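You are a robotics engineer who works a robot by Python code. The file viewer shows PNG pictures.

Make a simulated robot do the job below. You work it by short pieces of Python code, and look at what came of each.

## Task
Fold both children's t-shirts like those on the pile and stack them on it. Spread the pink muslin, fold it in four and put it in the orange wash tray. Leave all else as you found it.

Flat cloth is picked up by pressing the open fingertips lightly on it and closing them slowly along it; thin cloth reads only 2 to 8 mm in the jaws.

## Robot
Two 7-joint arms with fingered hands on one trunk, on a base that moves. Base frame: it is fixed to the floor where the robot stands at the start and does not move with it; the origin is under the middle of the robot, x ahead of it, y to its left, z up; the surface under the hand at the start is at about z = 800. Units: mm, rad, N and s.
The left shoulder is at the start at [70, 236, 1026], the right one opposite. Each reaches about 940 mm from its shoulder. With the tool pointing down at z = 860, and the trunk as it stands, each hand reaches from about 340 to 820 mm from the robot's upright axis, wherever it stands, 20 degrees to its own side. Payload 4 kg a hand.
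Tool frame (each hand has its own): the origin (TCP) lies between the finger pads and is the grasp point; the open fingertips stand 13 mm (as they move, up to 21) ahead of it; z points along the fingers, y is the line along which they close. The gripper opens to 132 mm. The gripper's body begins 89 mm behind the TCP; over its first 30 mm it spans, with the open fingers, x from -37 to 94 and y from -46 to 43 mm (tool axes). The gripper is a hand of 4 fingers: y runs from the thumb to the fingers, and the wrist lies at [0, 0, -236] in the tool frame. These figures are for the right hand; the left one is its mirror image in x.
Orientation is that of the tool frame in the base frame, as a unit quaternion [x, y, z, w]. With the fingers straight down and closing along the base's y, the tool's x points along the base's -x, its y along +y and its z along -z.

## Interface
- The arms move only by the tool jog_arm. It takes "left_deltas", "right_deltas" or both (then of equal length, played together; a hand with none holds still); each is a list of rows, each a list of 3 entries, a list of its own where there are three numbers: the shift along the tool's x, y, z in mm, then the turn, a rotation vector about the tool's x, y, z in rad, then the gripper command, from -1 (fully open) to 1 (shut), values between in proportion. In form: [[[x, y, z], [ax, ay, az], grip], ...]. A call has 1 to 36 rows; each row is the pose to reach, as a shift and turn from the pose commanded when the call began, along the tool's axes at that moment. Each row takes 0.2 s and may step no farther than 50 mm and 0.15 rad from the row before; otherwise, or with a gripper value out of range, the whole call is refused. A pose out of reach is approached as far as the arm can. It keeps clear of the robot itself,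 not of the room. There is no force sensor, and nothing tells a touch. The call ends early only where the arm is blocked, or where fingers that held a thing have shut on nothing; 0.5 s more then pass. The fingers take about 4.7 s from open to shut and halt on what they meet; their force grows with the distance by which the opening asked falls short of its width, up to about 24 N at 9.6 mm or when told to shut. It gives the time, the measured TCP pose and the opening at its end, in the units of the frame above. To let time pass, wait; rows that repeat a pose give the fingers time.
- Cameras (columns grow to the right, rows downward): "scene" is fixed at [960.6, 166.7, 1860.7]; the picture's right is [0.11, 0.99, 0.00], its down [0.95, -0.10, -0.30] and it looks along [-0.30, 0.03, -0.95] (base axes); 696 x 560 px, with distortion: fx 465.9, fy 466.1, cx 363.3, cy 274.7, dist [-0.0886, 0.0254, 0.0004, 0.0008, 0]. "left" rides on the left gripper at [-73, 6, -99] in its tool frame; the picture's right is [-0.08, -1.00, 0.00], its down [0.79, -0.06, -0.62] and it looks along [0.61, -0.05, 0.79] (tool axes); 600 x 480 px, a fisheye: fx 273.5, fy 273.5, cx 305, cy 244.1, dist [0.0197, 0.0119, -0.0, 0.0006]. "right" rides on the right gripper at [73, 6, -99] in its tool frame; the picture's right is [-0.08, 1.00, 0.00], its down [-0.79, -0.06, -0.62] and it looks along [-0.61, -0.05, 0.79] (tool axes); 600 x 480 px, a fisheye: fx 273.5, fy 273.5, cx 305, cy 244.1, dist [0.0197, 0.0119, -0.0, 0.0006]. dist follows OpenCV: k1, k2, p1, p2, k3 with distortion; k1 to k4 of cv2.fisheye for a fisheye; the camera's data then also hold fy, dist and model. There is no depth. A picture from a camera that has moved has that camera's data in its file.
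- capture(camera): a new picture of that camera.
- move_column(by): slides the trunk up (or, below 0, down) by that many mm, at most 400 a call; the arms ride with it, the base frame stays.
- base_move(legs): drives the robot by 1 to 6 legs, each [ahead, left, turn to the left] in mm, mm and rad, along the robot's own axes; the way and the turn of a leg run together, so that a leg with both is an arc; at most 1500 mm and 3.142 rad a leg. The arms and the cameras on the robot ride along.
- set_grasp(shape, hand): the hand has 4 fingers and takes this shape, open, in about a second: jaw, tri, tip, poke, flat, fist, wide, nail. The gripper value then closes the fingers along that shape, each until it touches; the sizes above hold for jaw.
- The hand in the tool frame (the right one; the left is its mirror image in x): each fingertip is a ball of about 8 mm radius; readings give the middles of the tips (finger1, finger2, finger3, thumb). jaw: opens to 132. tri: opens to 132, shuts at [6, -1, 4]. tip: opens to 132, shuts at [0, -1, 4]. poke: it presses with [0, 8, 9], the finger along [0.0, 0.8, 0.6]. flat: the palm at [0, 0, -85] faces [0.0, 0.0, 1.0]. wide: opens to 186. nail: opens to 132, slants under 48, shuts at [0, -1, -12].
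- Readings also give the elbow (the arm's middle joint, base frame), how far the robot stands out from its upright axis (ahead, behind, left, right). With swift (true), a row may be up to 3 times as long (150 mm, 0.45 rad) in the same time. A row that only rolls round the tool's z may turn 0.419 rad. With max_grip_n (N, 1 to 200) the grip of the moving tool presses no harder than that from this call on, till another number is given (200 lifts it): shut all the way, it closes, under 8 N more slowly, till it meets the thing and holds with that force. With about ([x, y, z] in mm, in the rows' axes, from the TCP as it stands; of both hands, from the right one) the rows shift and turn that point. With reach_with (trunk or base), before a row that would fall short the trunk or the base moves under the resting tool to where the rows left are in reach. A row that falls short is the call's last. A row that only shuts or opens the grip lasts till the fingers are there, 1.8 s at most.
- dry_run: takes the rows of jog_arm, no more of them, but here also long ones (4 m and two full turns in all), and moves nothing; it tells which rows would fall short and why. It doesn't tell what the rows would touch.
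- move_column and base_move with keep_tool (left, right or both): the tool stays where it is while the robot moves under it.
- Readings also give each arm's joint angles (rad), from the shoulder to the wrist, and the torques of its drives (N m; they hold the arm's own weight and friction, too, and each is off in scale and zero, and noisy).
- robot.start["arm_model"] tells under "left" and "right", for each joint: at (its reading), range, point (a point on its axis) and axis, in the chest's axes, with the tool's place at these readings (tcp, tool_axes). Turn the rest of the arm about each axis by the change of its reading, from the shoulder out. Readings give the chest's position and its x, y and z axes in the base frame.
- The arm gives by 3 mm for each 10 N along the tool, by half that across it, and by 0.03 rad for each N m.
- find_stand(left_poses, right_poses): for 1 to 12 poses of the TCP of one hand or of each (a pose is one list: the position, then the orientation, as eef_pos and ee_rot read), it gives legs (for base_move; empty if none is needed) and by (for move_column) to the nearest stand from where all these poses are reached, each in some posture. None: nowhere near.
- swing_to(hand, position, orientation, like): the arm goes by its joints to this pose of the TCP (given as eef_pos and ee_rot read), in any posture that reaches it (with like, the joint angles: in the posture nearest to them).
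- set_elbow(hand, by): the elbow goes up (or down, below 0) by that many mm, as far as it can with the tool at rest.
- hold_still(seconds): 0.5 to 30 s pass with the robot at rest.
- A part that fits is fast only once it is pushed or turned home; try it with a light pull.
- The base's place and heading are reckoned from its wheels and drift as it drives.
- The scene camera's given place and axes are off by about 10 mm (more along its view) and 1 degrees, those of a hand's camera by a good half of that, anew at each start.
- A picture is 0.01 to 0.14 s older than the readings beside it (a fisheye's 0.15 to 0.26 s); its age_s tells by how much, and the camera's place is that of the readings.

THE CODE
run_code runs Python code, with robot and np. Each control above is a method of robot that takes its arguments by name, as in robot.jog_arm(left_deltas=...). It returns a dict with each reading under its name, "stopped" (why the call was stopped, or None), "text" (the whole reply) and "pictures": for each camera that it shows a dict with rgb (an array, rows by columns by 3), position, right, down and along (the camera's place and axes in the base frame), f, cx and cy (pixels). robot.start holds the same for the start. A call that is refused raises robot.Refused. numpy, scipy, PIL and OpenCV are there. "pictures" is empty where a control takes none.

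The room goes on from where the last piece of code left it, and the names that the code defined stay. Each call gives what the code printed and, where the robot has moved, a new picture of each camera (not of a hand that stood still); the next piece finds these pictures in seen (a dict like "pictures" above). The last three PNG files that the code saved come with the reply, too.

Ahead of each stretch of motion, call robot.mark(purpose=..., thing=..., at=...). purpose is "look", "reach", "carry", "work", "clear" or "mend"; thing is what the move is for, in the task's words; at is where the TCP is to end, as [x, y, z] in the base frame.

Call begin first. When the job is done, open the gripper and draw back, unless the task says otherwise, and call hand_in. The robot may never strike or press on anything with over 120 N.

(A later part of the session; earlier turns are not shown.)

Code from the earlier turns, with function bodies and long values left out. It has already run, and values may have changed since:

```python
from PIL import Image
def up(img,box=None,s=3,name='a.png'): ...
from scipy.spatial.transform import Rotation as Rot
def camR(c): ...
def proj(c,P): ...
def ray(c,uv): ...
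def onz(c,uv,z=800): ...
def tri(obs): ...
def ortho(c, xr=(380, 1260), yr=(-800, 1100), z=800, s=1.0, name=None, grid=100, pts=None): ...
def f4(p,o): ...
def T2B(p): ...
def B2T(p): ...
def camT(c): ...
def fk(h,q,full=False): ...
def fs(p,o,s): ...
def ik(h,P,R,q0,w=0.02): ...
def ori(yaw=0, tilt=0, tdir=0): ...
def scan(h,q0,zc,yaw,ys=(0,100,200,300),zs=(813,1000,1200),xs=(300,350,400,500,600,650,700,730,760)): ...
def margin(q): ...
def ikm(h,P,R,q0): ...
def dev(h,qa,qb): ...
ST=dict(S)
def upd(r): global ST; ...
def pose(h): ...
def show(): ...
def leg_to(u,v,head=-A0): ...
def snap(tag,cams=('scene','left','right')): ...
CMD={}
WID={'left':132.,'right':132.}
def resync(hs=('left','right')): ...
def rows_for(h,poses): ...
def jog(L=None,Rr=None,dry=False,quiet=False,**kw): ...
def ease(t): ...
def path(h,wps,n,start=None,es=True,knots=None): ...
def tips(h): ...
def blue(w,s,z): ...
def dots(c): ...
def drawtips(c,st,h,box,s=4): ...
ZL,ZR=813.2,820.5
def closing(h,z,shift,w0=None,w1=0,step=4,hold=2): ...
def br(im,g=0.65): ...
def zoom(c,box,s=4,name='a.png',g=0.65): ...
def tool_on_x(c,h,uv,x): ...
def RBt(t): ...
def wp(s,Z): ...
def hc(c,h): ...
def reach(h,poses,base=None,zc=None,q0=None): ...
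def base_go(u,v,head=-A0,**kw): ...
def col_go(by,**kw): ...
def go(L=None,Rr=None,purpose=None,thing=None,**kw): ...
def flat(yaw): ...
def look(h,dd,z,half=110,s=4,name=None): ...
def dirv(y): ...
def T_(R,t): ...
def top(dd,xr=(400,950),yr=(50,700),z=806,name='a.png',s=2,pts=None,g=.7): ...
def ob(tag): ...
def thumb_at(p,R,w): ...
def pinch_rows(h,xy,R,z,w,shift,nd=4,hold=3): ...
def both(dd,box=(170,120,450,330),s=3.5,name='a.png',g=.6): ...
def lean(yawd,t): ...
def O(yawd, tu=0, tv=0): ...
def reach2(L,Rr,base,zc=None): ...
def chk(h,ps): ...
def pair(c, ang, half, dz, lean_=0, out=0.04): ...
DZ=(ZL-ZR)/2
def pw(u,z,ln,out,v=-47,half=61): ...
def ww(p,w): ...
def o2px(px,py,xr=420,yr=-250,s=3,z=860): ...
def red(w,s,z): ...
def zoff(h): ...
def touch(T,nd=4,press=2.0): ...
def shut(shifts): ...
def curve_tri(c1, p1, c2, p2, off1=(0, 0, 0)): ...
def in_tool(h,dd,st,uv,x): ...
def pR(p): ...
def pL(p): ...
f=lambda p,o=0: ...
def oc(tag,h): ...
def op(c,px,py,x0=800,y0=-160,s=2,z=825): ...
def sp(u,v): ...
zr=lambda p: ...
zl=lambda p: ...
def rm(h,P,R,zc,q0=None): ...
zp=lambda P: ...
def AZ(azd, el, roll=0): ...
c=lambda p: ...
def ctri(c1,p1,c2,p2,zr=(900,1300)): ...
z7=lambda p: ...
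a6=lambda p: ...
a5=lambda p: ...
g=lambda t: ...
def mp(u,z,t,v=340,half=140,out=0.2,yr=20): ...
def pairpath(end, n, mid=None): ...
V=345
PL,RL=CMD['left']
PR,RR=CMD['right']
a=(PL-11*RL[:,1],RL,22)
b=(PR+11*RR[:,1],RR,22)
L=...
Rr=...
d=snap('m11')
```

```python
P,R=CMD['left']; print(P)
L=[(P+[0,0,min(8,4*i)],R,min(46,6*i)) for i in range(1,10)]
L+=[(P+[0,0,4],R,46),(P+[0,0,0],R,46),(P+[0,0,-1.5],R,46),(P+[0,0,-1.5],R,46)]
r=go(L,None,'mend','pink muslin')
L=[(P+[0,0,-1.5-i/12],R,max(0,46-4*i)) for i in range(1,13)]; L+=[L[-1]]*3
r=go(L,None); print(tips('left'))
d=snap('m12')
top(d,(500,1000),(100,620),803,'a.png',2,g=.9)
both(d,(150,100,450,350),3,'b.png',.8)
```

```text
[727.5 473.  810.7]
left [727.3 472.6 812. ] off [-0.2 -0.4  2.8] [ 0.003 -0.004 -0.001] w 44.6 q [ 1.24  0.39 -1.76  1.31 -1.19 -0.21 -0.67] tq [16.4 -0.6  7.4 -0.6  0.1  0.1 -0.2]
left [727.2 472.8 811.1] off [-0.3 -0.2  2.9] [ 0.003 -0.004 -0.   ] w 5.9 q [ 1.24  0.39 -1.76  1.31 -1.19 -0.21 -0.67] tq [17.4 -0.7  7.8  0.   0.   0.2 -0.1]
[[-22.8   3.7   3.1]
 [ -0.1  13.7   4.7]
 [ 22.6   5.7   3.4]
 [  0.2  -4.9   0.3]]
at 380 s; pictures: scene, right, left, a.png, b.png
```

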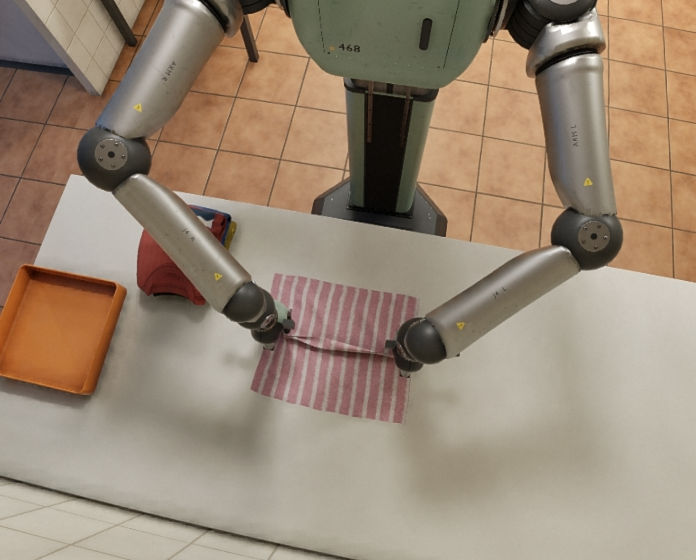

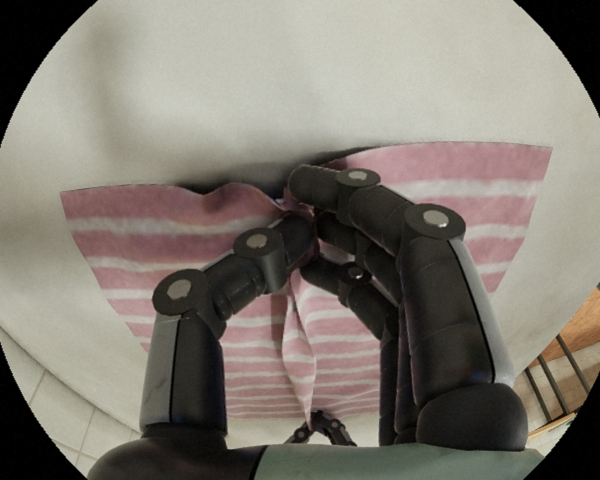

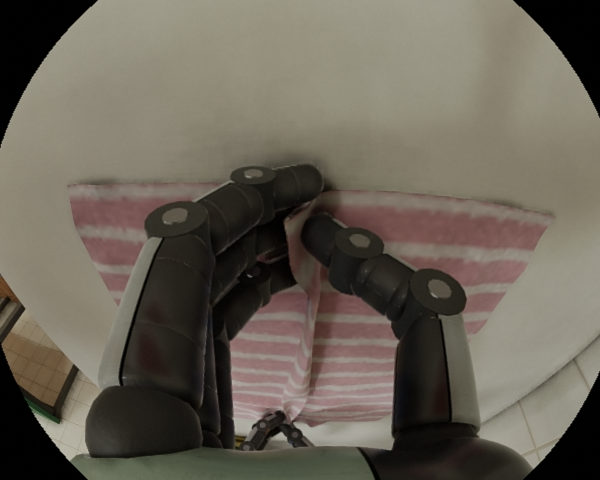

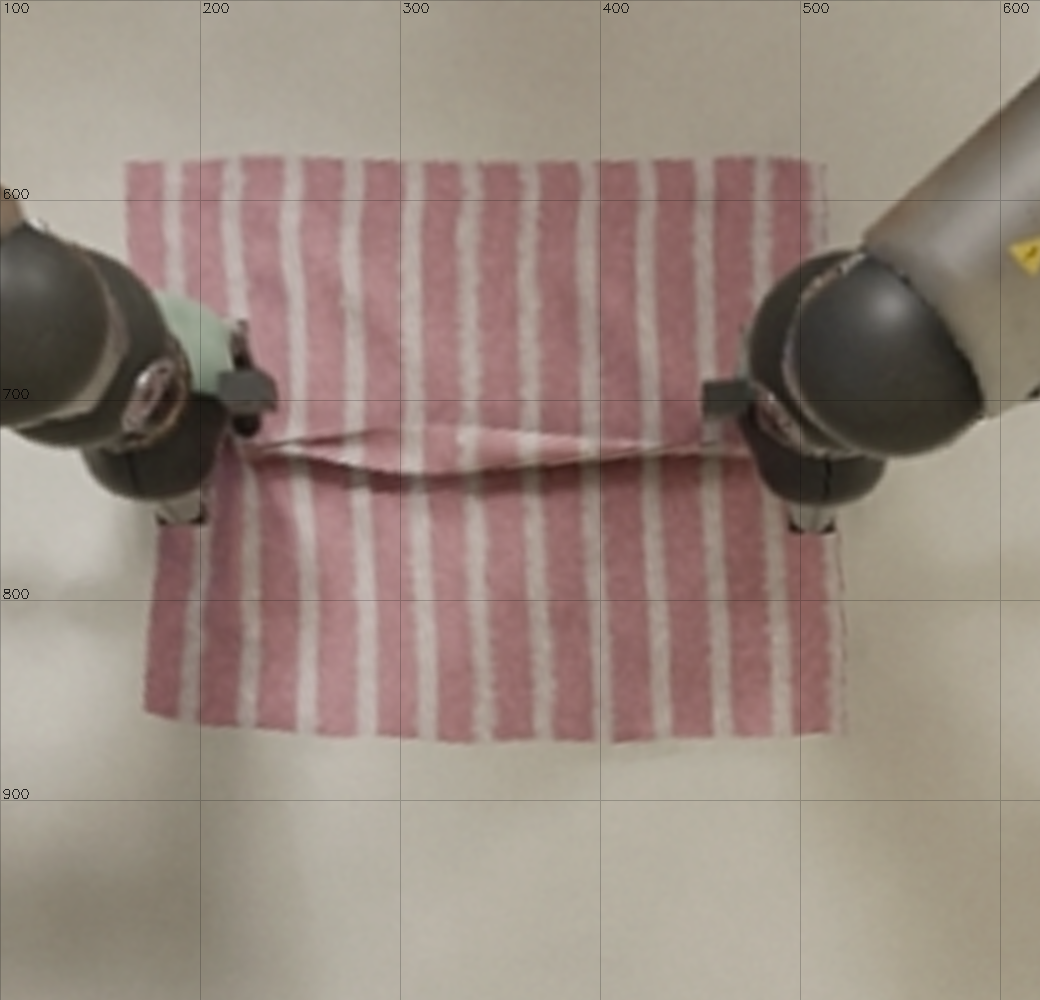

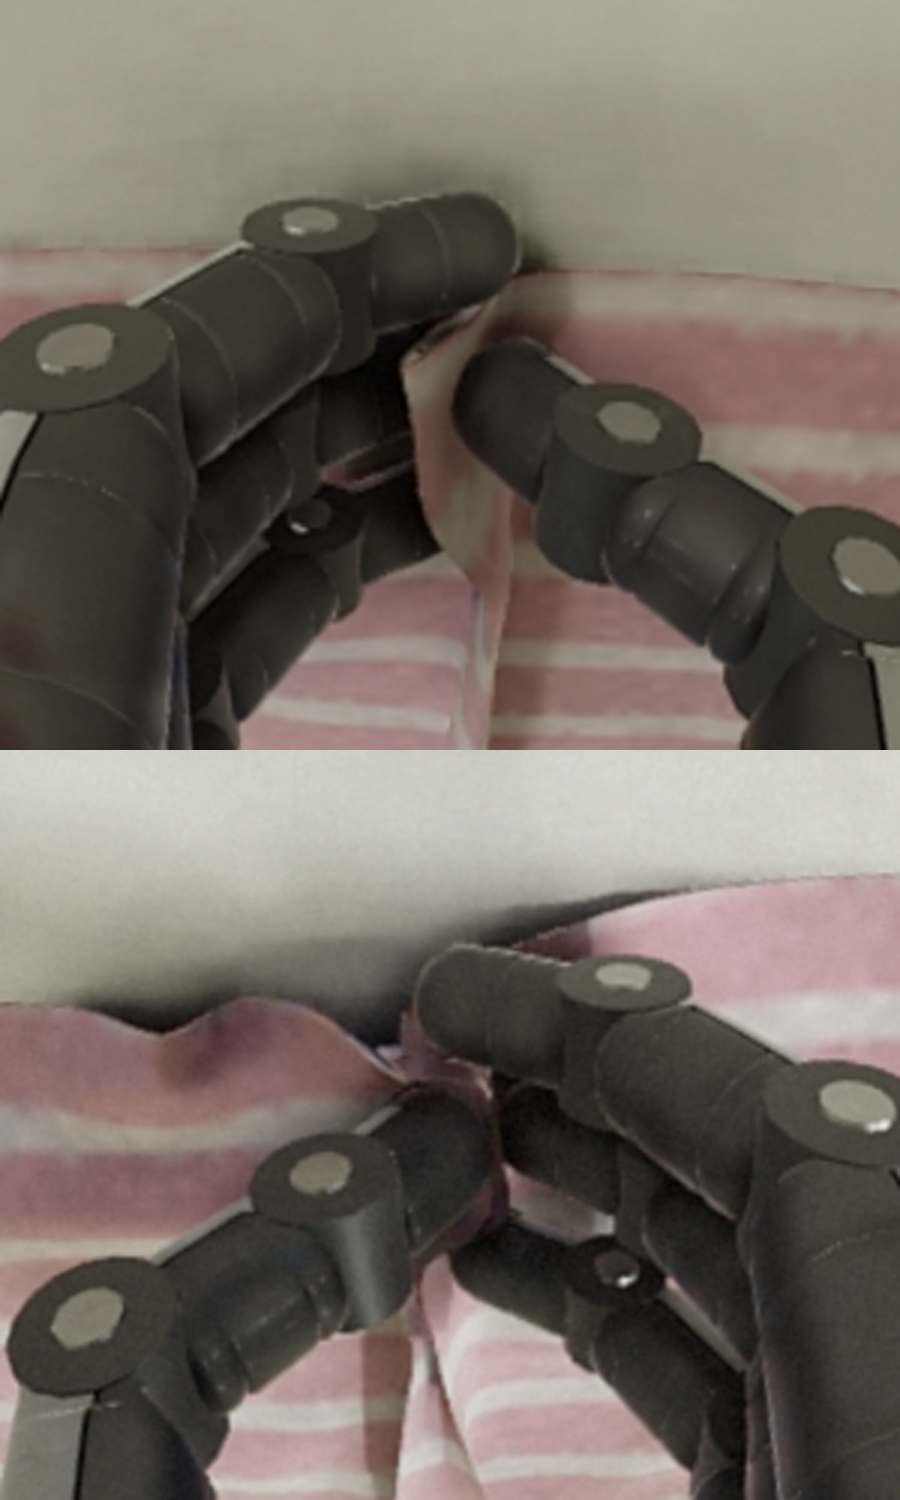

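```python
print(tips('right'),ST['right_grip_width'])
def mq(u,z,t,v=324.5,half=149,out=0.06): return [(np.array([u,v+half,z+DZ]),O(180,-t,out),0),(np.array([u,v-half,z-DZ]),O(180,-t,-out),0)]
W=[mq(730,850,0,half=148.5,out=0.02),mq(748,920,0.08),mq(810,990,0.2)]
L=path('left',[w[0] for w in W],14); Rr=path('right',[w[1] for w in W],14)
r=go(L,Rr,'work','pink muslin')
d=snap('m13')
top(d,(500,1000),(100,620),803,'a.png',2,g=.9)
Image.fromarray(np.hstack([br(d['left']['rgb'],.8),br(d['right']['rgb'],.8)])).resize((1800,720),Image.BICUBIC).save('b.png')
```

```text
[[ 22.4   3.1   2.9]
 [ -0.2  12.8   5.3]
 [-22.8   4.    3.6]
 [ -0.2  -5.6   0.6]] 3.3
left [809.8 473.  987.3] off [-0.2 -0.5  0.9] [ 0.001 -0.001 -0.005] w 1.7 q [ 1.54  0.5  -1.69  1.52 -1.27 -0.16 -0.58] tq [20.   0.2 10.4 -1.4  0.3 -0.1 -0. ]
right [809.2 175.4 993.8] off [-0.8 -0.1  0.1] [ 0.004  0.    -0.003] w 0.0 q [ 1.72  0.56 -1.96  1.6  -1.1  -0.02 -0.52] tq [21.3 -0.9  8.3 -0.6  0.2 -0.2  0. ]
at 384 s; pictures: scene, right, left, a.png, b.png
```

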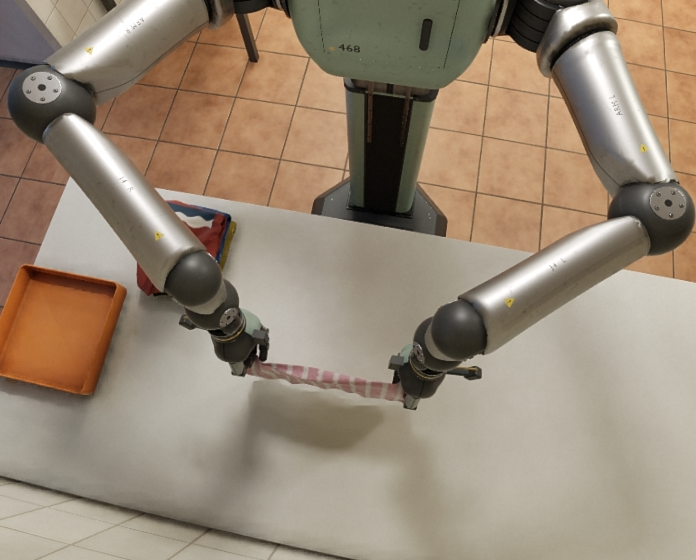

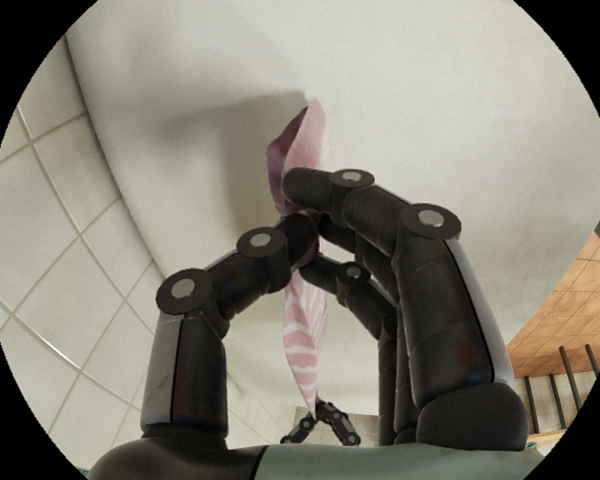

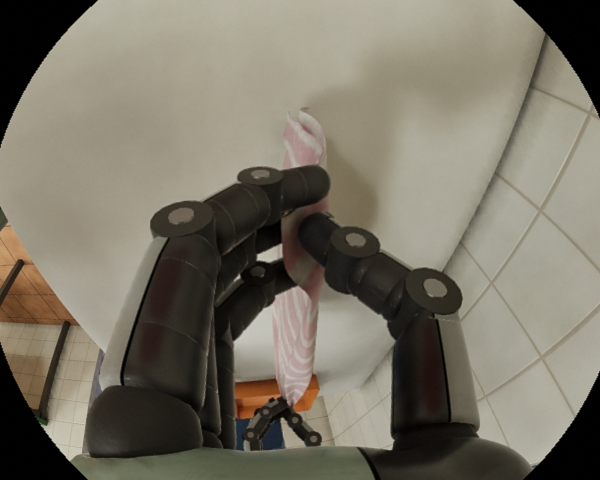

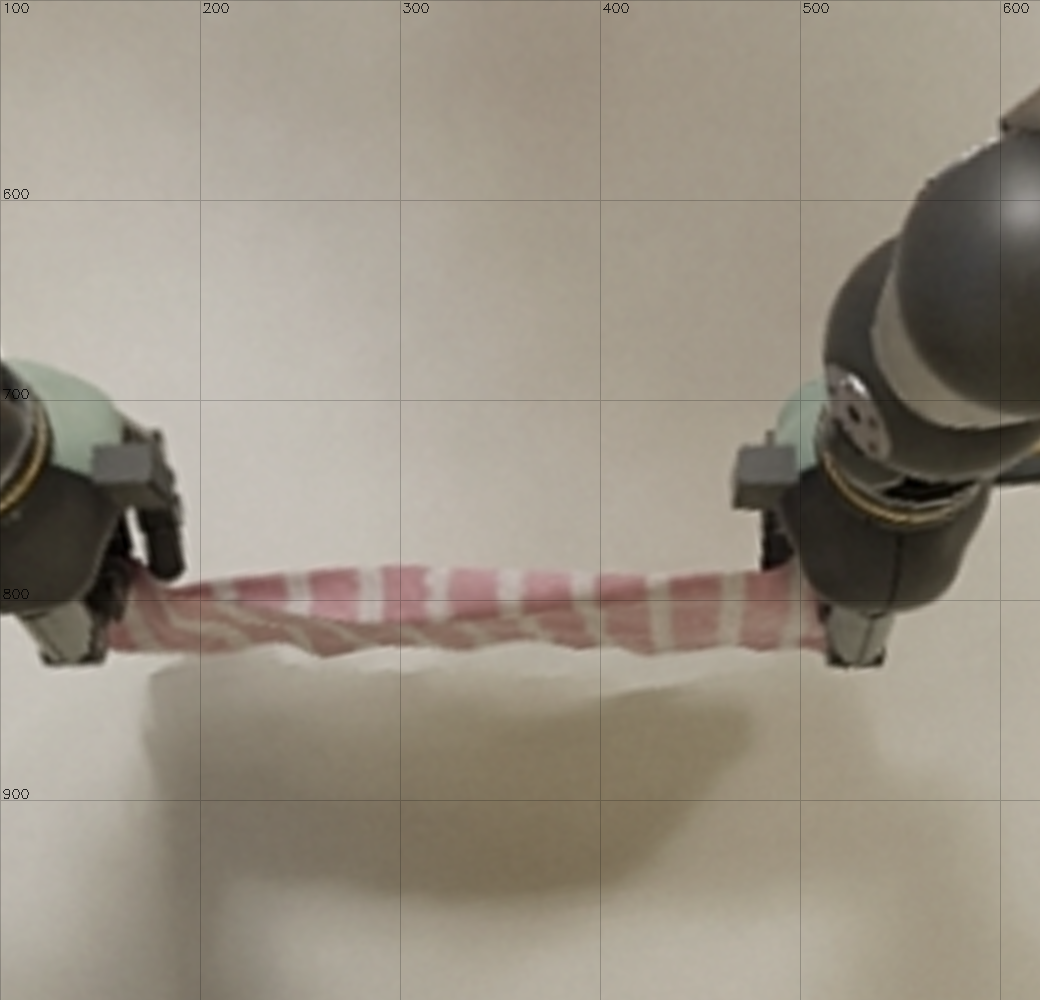

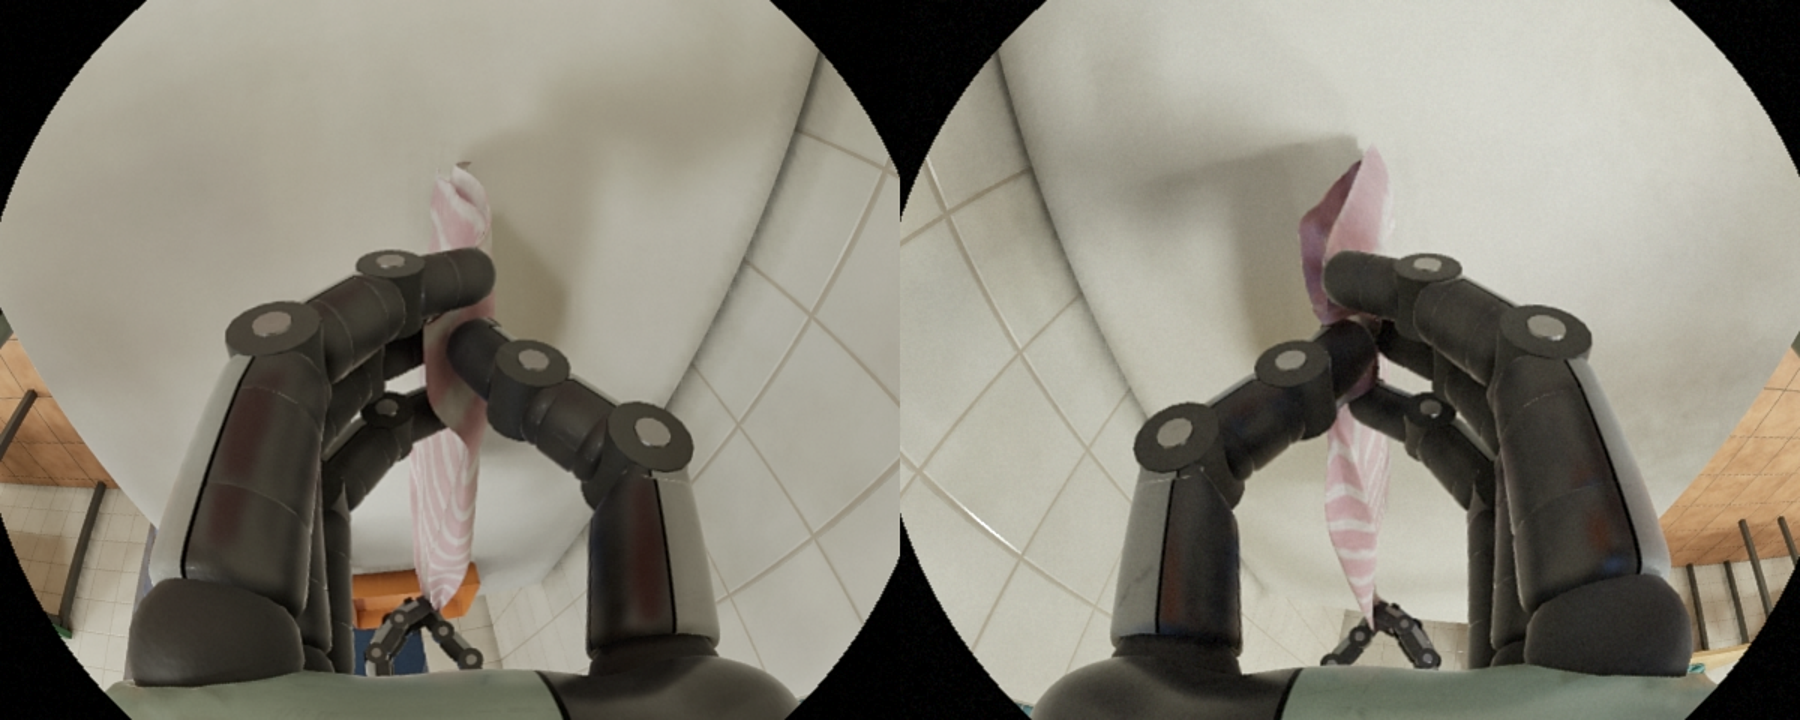

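```python
W=[mq(826,978,0.25),mq(805,955,0.28),mq(750,905,0.35),mq(690,858,0.45),mq(645,833,0.5),mq(628,827,0.52)]
L=path('left',[w[0] for w in W],17); Rr=path('right',[w[1] for w in W],17)
r=go(L,Rr,'work','pink muslin')
d=snap('m14')
top(d,(500,900),(100,620),803,'a.png',2.5,g=.9)
Image.fromarray(np.hstack([br(d['left']['rgb'],.8),br(d['right']['rgb'],.8)])).resize((1800,720),Image.BICUBIC).save('b.png')
```

```text
left [626.9 474.  823.5] off [-1.1  0.5  0.1] [ 0.006  0.    -0.001] w 1.7 q [ 1.16  0.69 -2.02  2.05 -0.63 -1.05 -0.62] tq [14.2  1.1  8.1  2.1  0.4 -0.3 -0.1]
right [627.1 175.3 830.1] off [-0.9 -0.2 -0.5] [-0.003  0.001 -0.001] w 0.0 q [ 1.3   0.74 -2.2   2.1  -0.5  -1.01 -0.63] tq [14.4  1.7  5.8  3.8  0.4 -0.3  0. ]
at 389 s; pictures: scene, right, left, a.png, b.png
```

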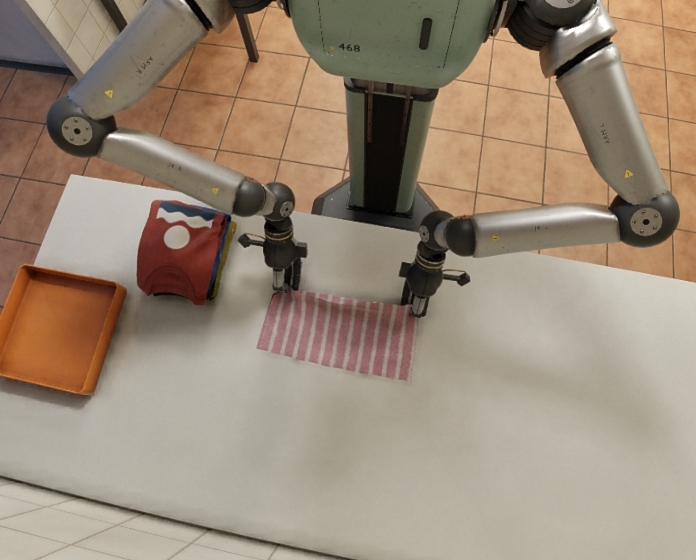

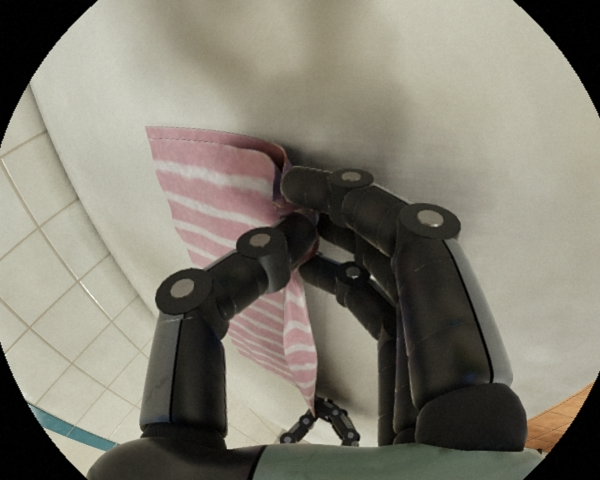

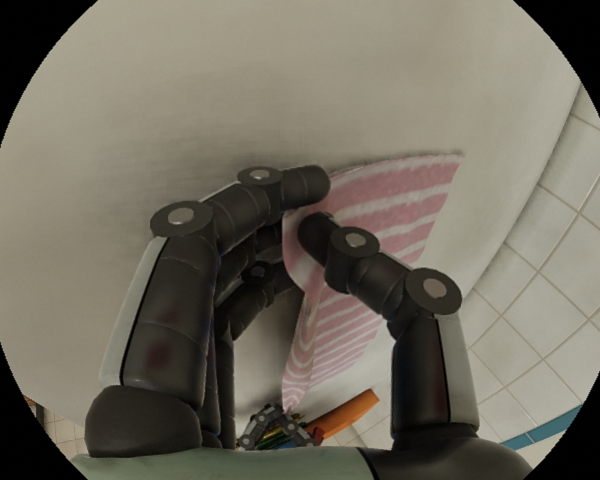

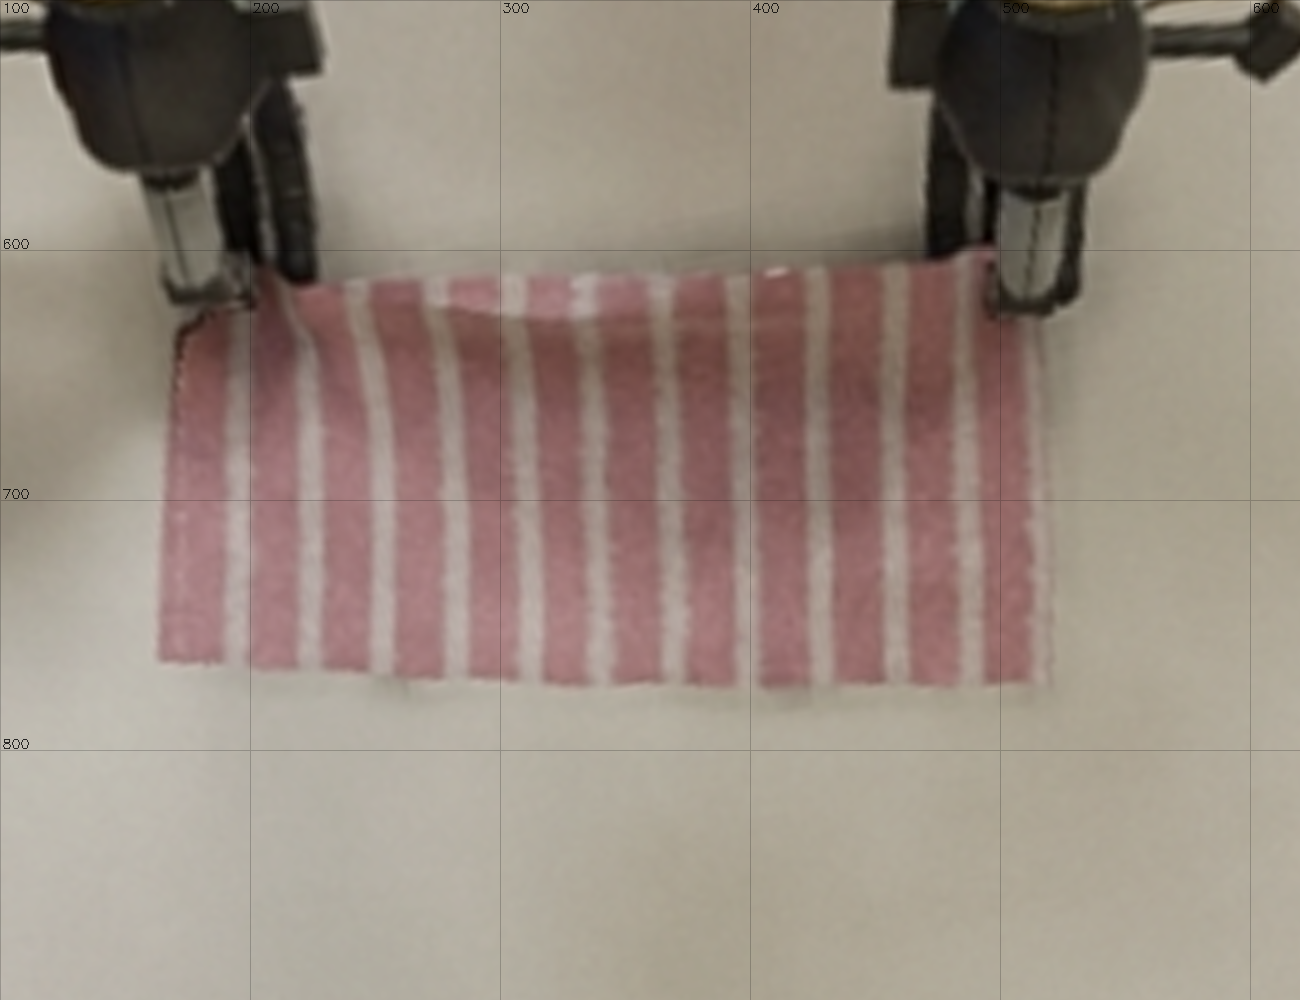

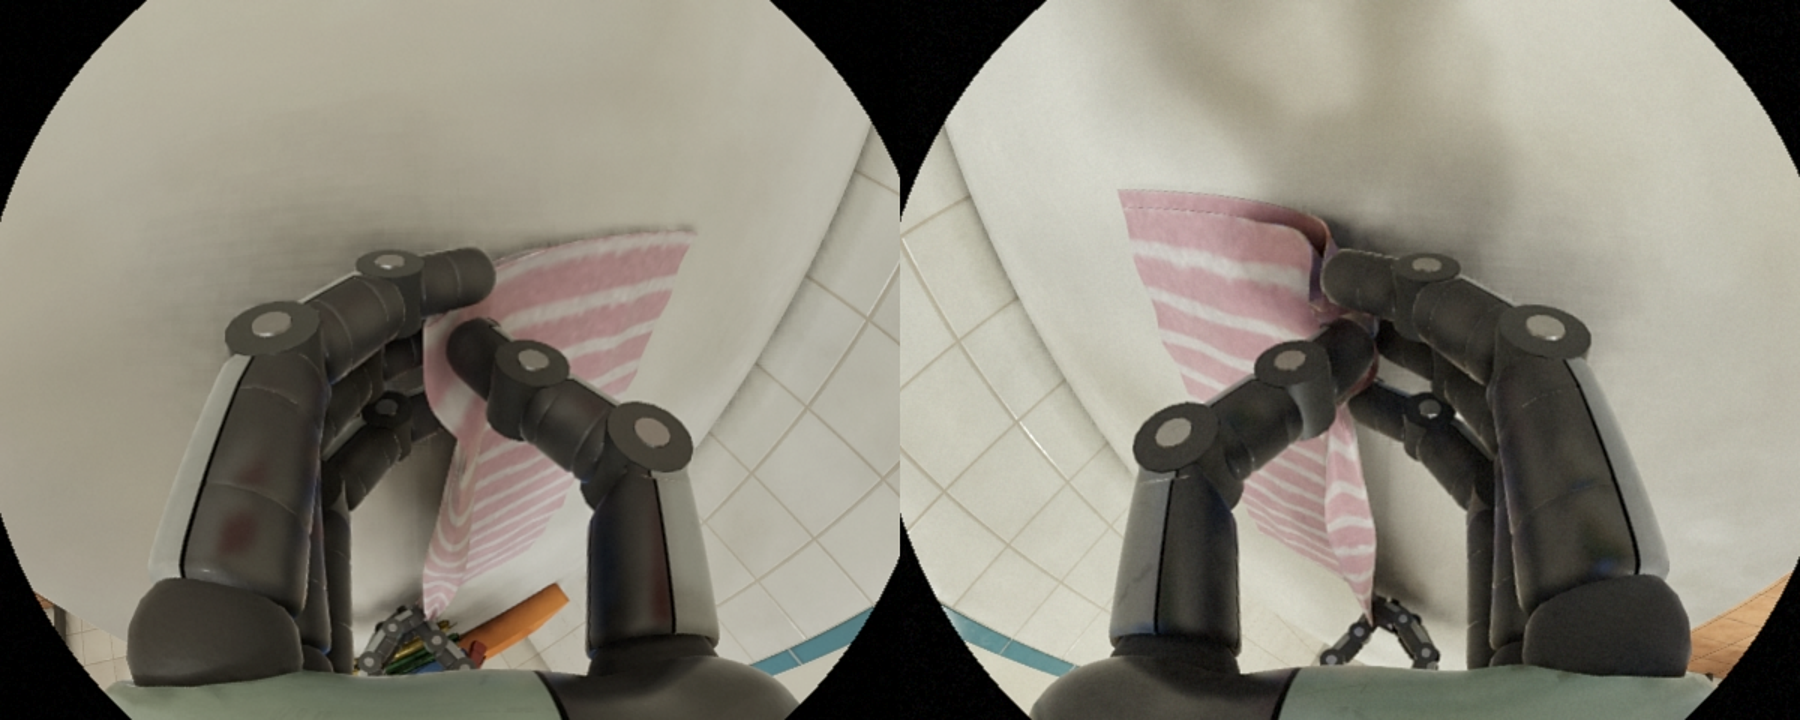

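```python
PL,RL=CMD['left']; PR,RR=CMD['right']
a=(PL-10*RL[:,1]+[0,0,1],RL,20); b=(PR-10*RR[:,1]+[0,0,1],RR,20)
L=path('left',[a],4,es=False); Rr=path('right',[b],4,es=False)
kn=[0,0.16,0.3,0.42,0.7,1]
L+=path('left',[thumb_at([632,475,817],O(180,-0.16,0.03),26),thumb_at([598,475,813.5],O(180,-0.05,0.02),30),([572,470,850],O(172,-0.05,0.03),34),([680,420,900],O(132,0,0.03),42),([754,317,866],O(90,0.05,0),46)],28,start=L[-1],knots=kn,es=False)
Rr+=path('right',[thumb_at([632,174,824],O(180,-0.16,-0.03),26),thumb_at([598,170,820.5],O(180,-0.05,-0.02),30),([572,178,857],O(172,-0.05,-0.03),34),([600,250,895],O(132,-0.03,-0.02),42),([637,317,873],O(90,-0.05,0),46)],28,start=Rr[-1],knots=kn,es=False)
r=go(L,Rr,'reach','pink muslin')
d=snap('m15')
top(d,(500,900),(100,620),803,'a.png',2.5,g=.9)
ortho({**hc(d['left'],'left'),'rgb':br(d['left']['rgb'])},xr=(580,840),yr=(100,540),z=800,s=2.5,name='b.png',grid=20)
ortho({**hc(d['right'],'right'),'rgb':br(d['right']['rgb'])},xr=(560,820),yr=(100,540),z=807,s=2.5,name='c.png',grid=20)
```

```text
left [754.2 317.6 865.3] off [ 0.2  0.6 -0.7] [ 0.005 -0.003 -0.003] w 44.9 q [ 1.43 -0.09 -1.99  0.97 -1.18  0.14 -2.05] tq [21.6 -1.7  8.3 -1.7 -0.   0.1 -0.1]
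right [636.4 317.  872.8] off [-0.6  0.  -0.2] [0.003 0.002 0.001] w 45.5 q [ 1.4   0.25 -1.88  1.72 -1.24 -0.27  1.47] tq [19.1 -0.9  8.   1.8  0.1  0.  -0. ]
at 397 s; pictures: scene, right, left, a.png, b.png, c.png
```

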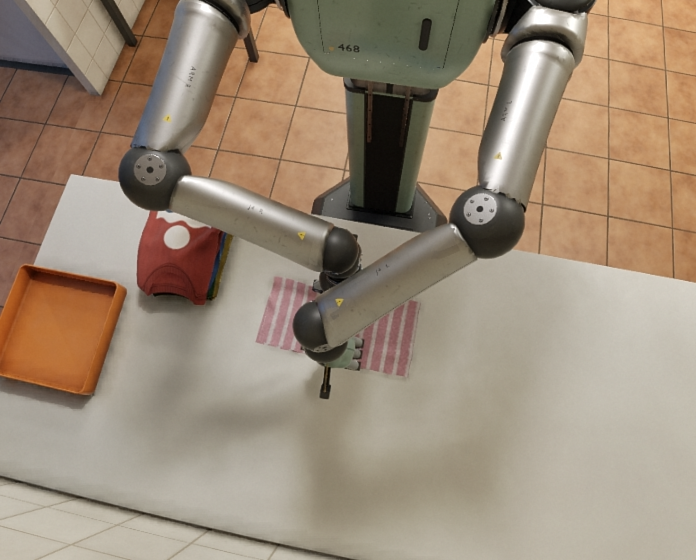

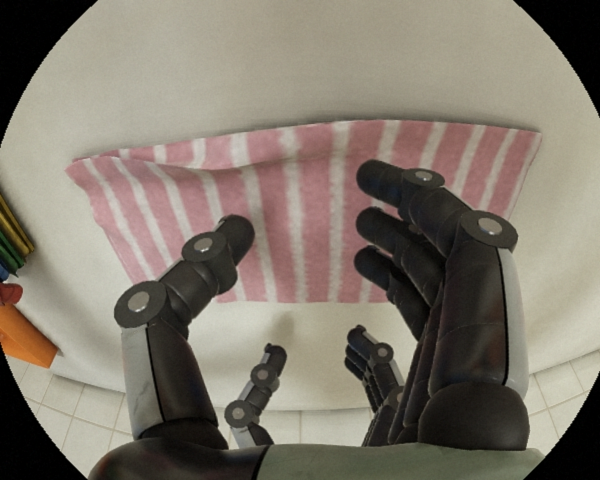

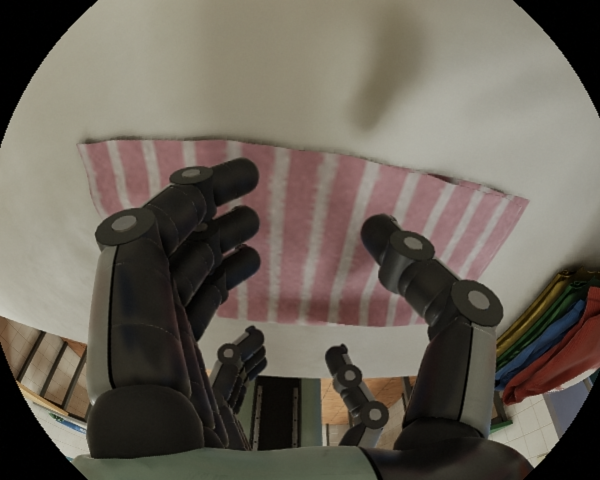

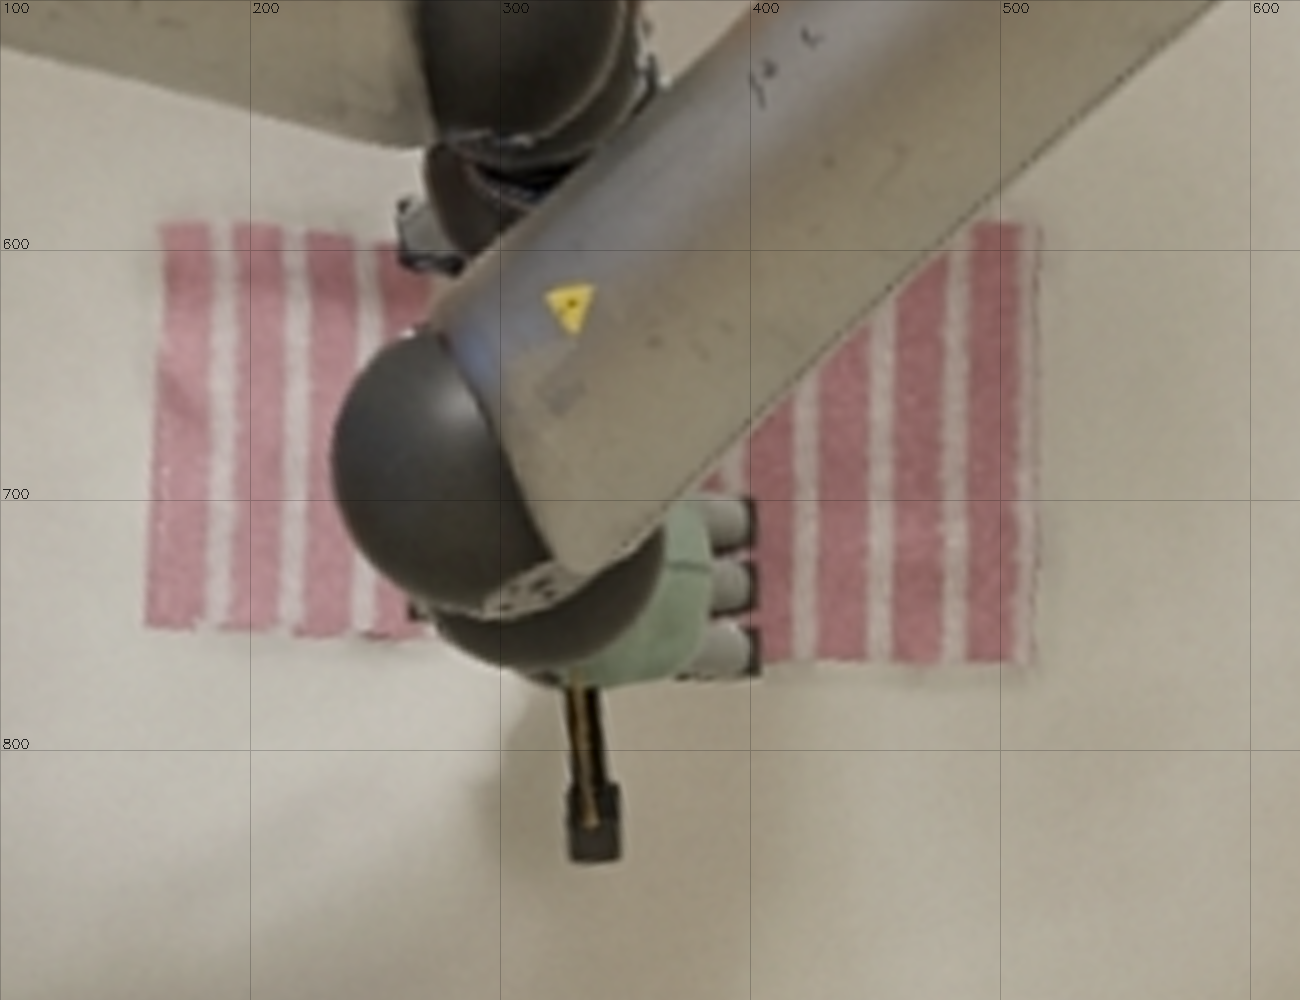

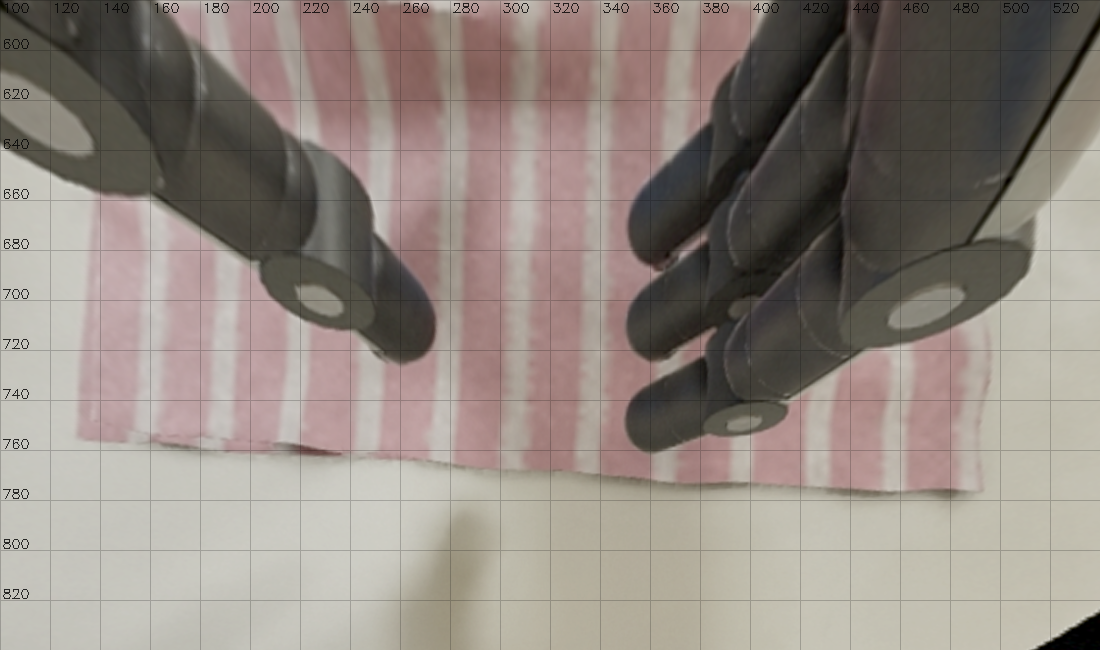

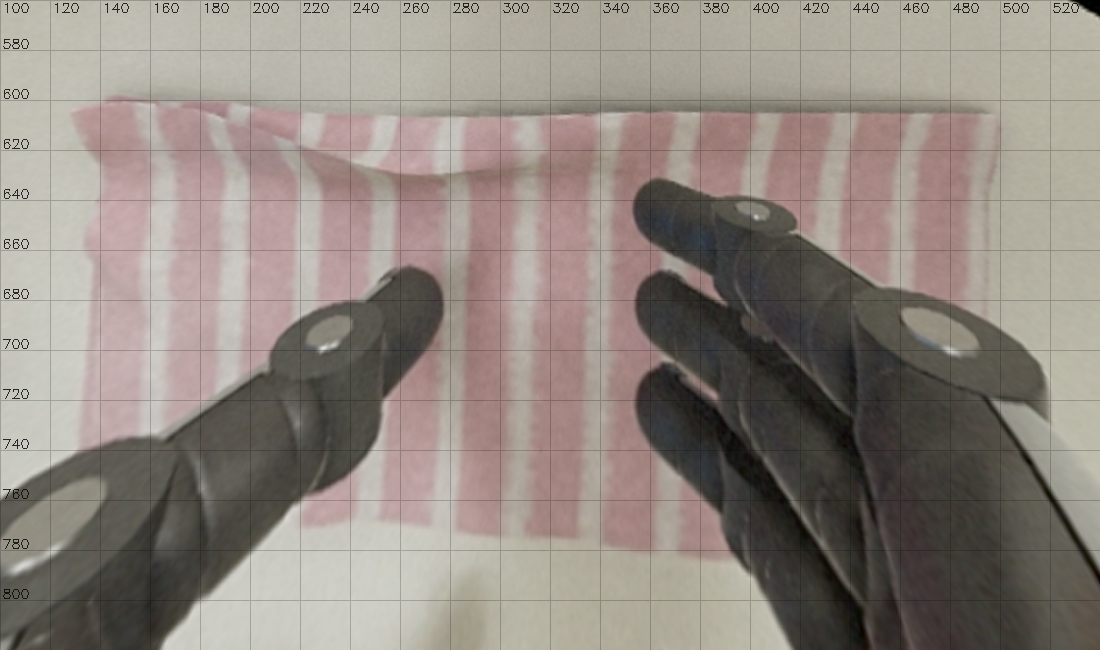

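```python
RL=Rot.from_rotvec([0,0.04,0]).as_matrix()@flat(np.radians(91)); RR=Rot.from_rotvec([0,-0.04,0]).as_matrix()@flat(np.radians(91))
touch({'left':(744,313,RL,46,ZL),'right':(631,317,RR,46,ZR)},nd=6,press=3.0)
ps={}
for h in('left','right'):
    P,R=CMD[h]; ps[h]=[(P+[0,0,-i/12],R,max(0,46-4*i)) for i in range(1,13)]; ps[h]+=[ps[h][-1]]*3
r=go(ps['left'],ps['right']); print(tips('left'),tips('right'))
d=snap('m16')
top(d,(500,900),(100,620),803,'a.png',2.5,g=.9)
both(d,(150,100,450,350),3,'b.png',.8)
```

```text
left [744.6 313.4 813.4] off [0.6 0.4 2.5] [ 0.003 -0.007 -0.002] w 45.2 q [ 1.27 -0.13 -1.89  0.8  -1.2  -0.01 -2.16] tq [17.  -3.1  6.1 -0.4 -0.1  0.5 -0.1]
right [630.6 318.2 819.4] off [-0.4  1.2  1.7] [ 0.003 -0.004 -0.   ] w 45.9 q [ 1.31  0.23 -1.95  1.62 -1.12 -0.32  1.37] tq [15.6 -1.5  6.1  1.1  0.  -0.  -0. ]
press {'left': np.float64(3.2), 'right': np.float64(1.9)}
left [744.3 313.4 812.3] off [0.3 0.4 2.4] [ 0.004 -0.003 -0.004] w 4.6 q [ 1.27 -0.13 -1.89  0.8  -1.2  -0.01 -2.16] tq [17.8 -2.4  5.9 -0.9  0.1  0.1 -0. ]
right [630.8 317.1 818.1] off [-0.2  0.1  1.4] [ 0.001 -0.004 -0.003] w 7.3 q [ 1.31  0.23 -1.95  1.62 -1.12 -0.32  1.37] tq [16.4 -1.2  6.1  1.6 -0.   0.3 -0. ]
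[[-23.6   4.    2.3]
 [ -0.3  12.4   4.6]
 [ 22.6   5.    3.3]
 [ -0.2  -6.    1.4]] [[ 23.5   3.9   2.2]
 [  0.3  11.6   4.2]
 [-23.    6.4   3.3]
 [  0.1  -7.8   0.8]]
at 403 s; pictures: scene, right, left, a.png, b.png
```

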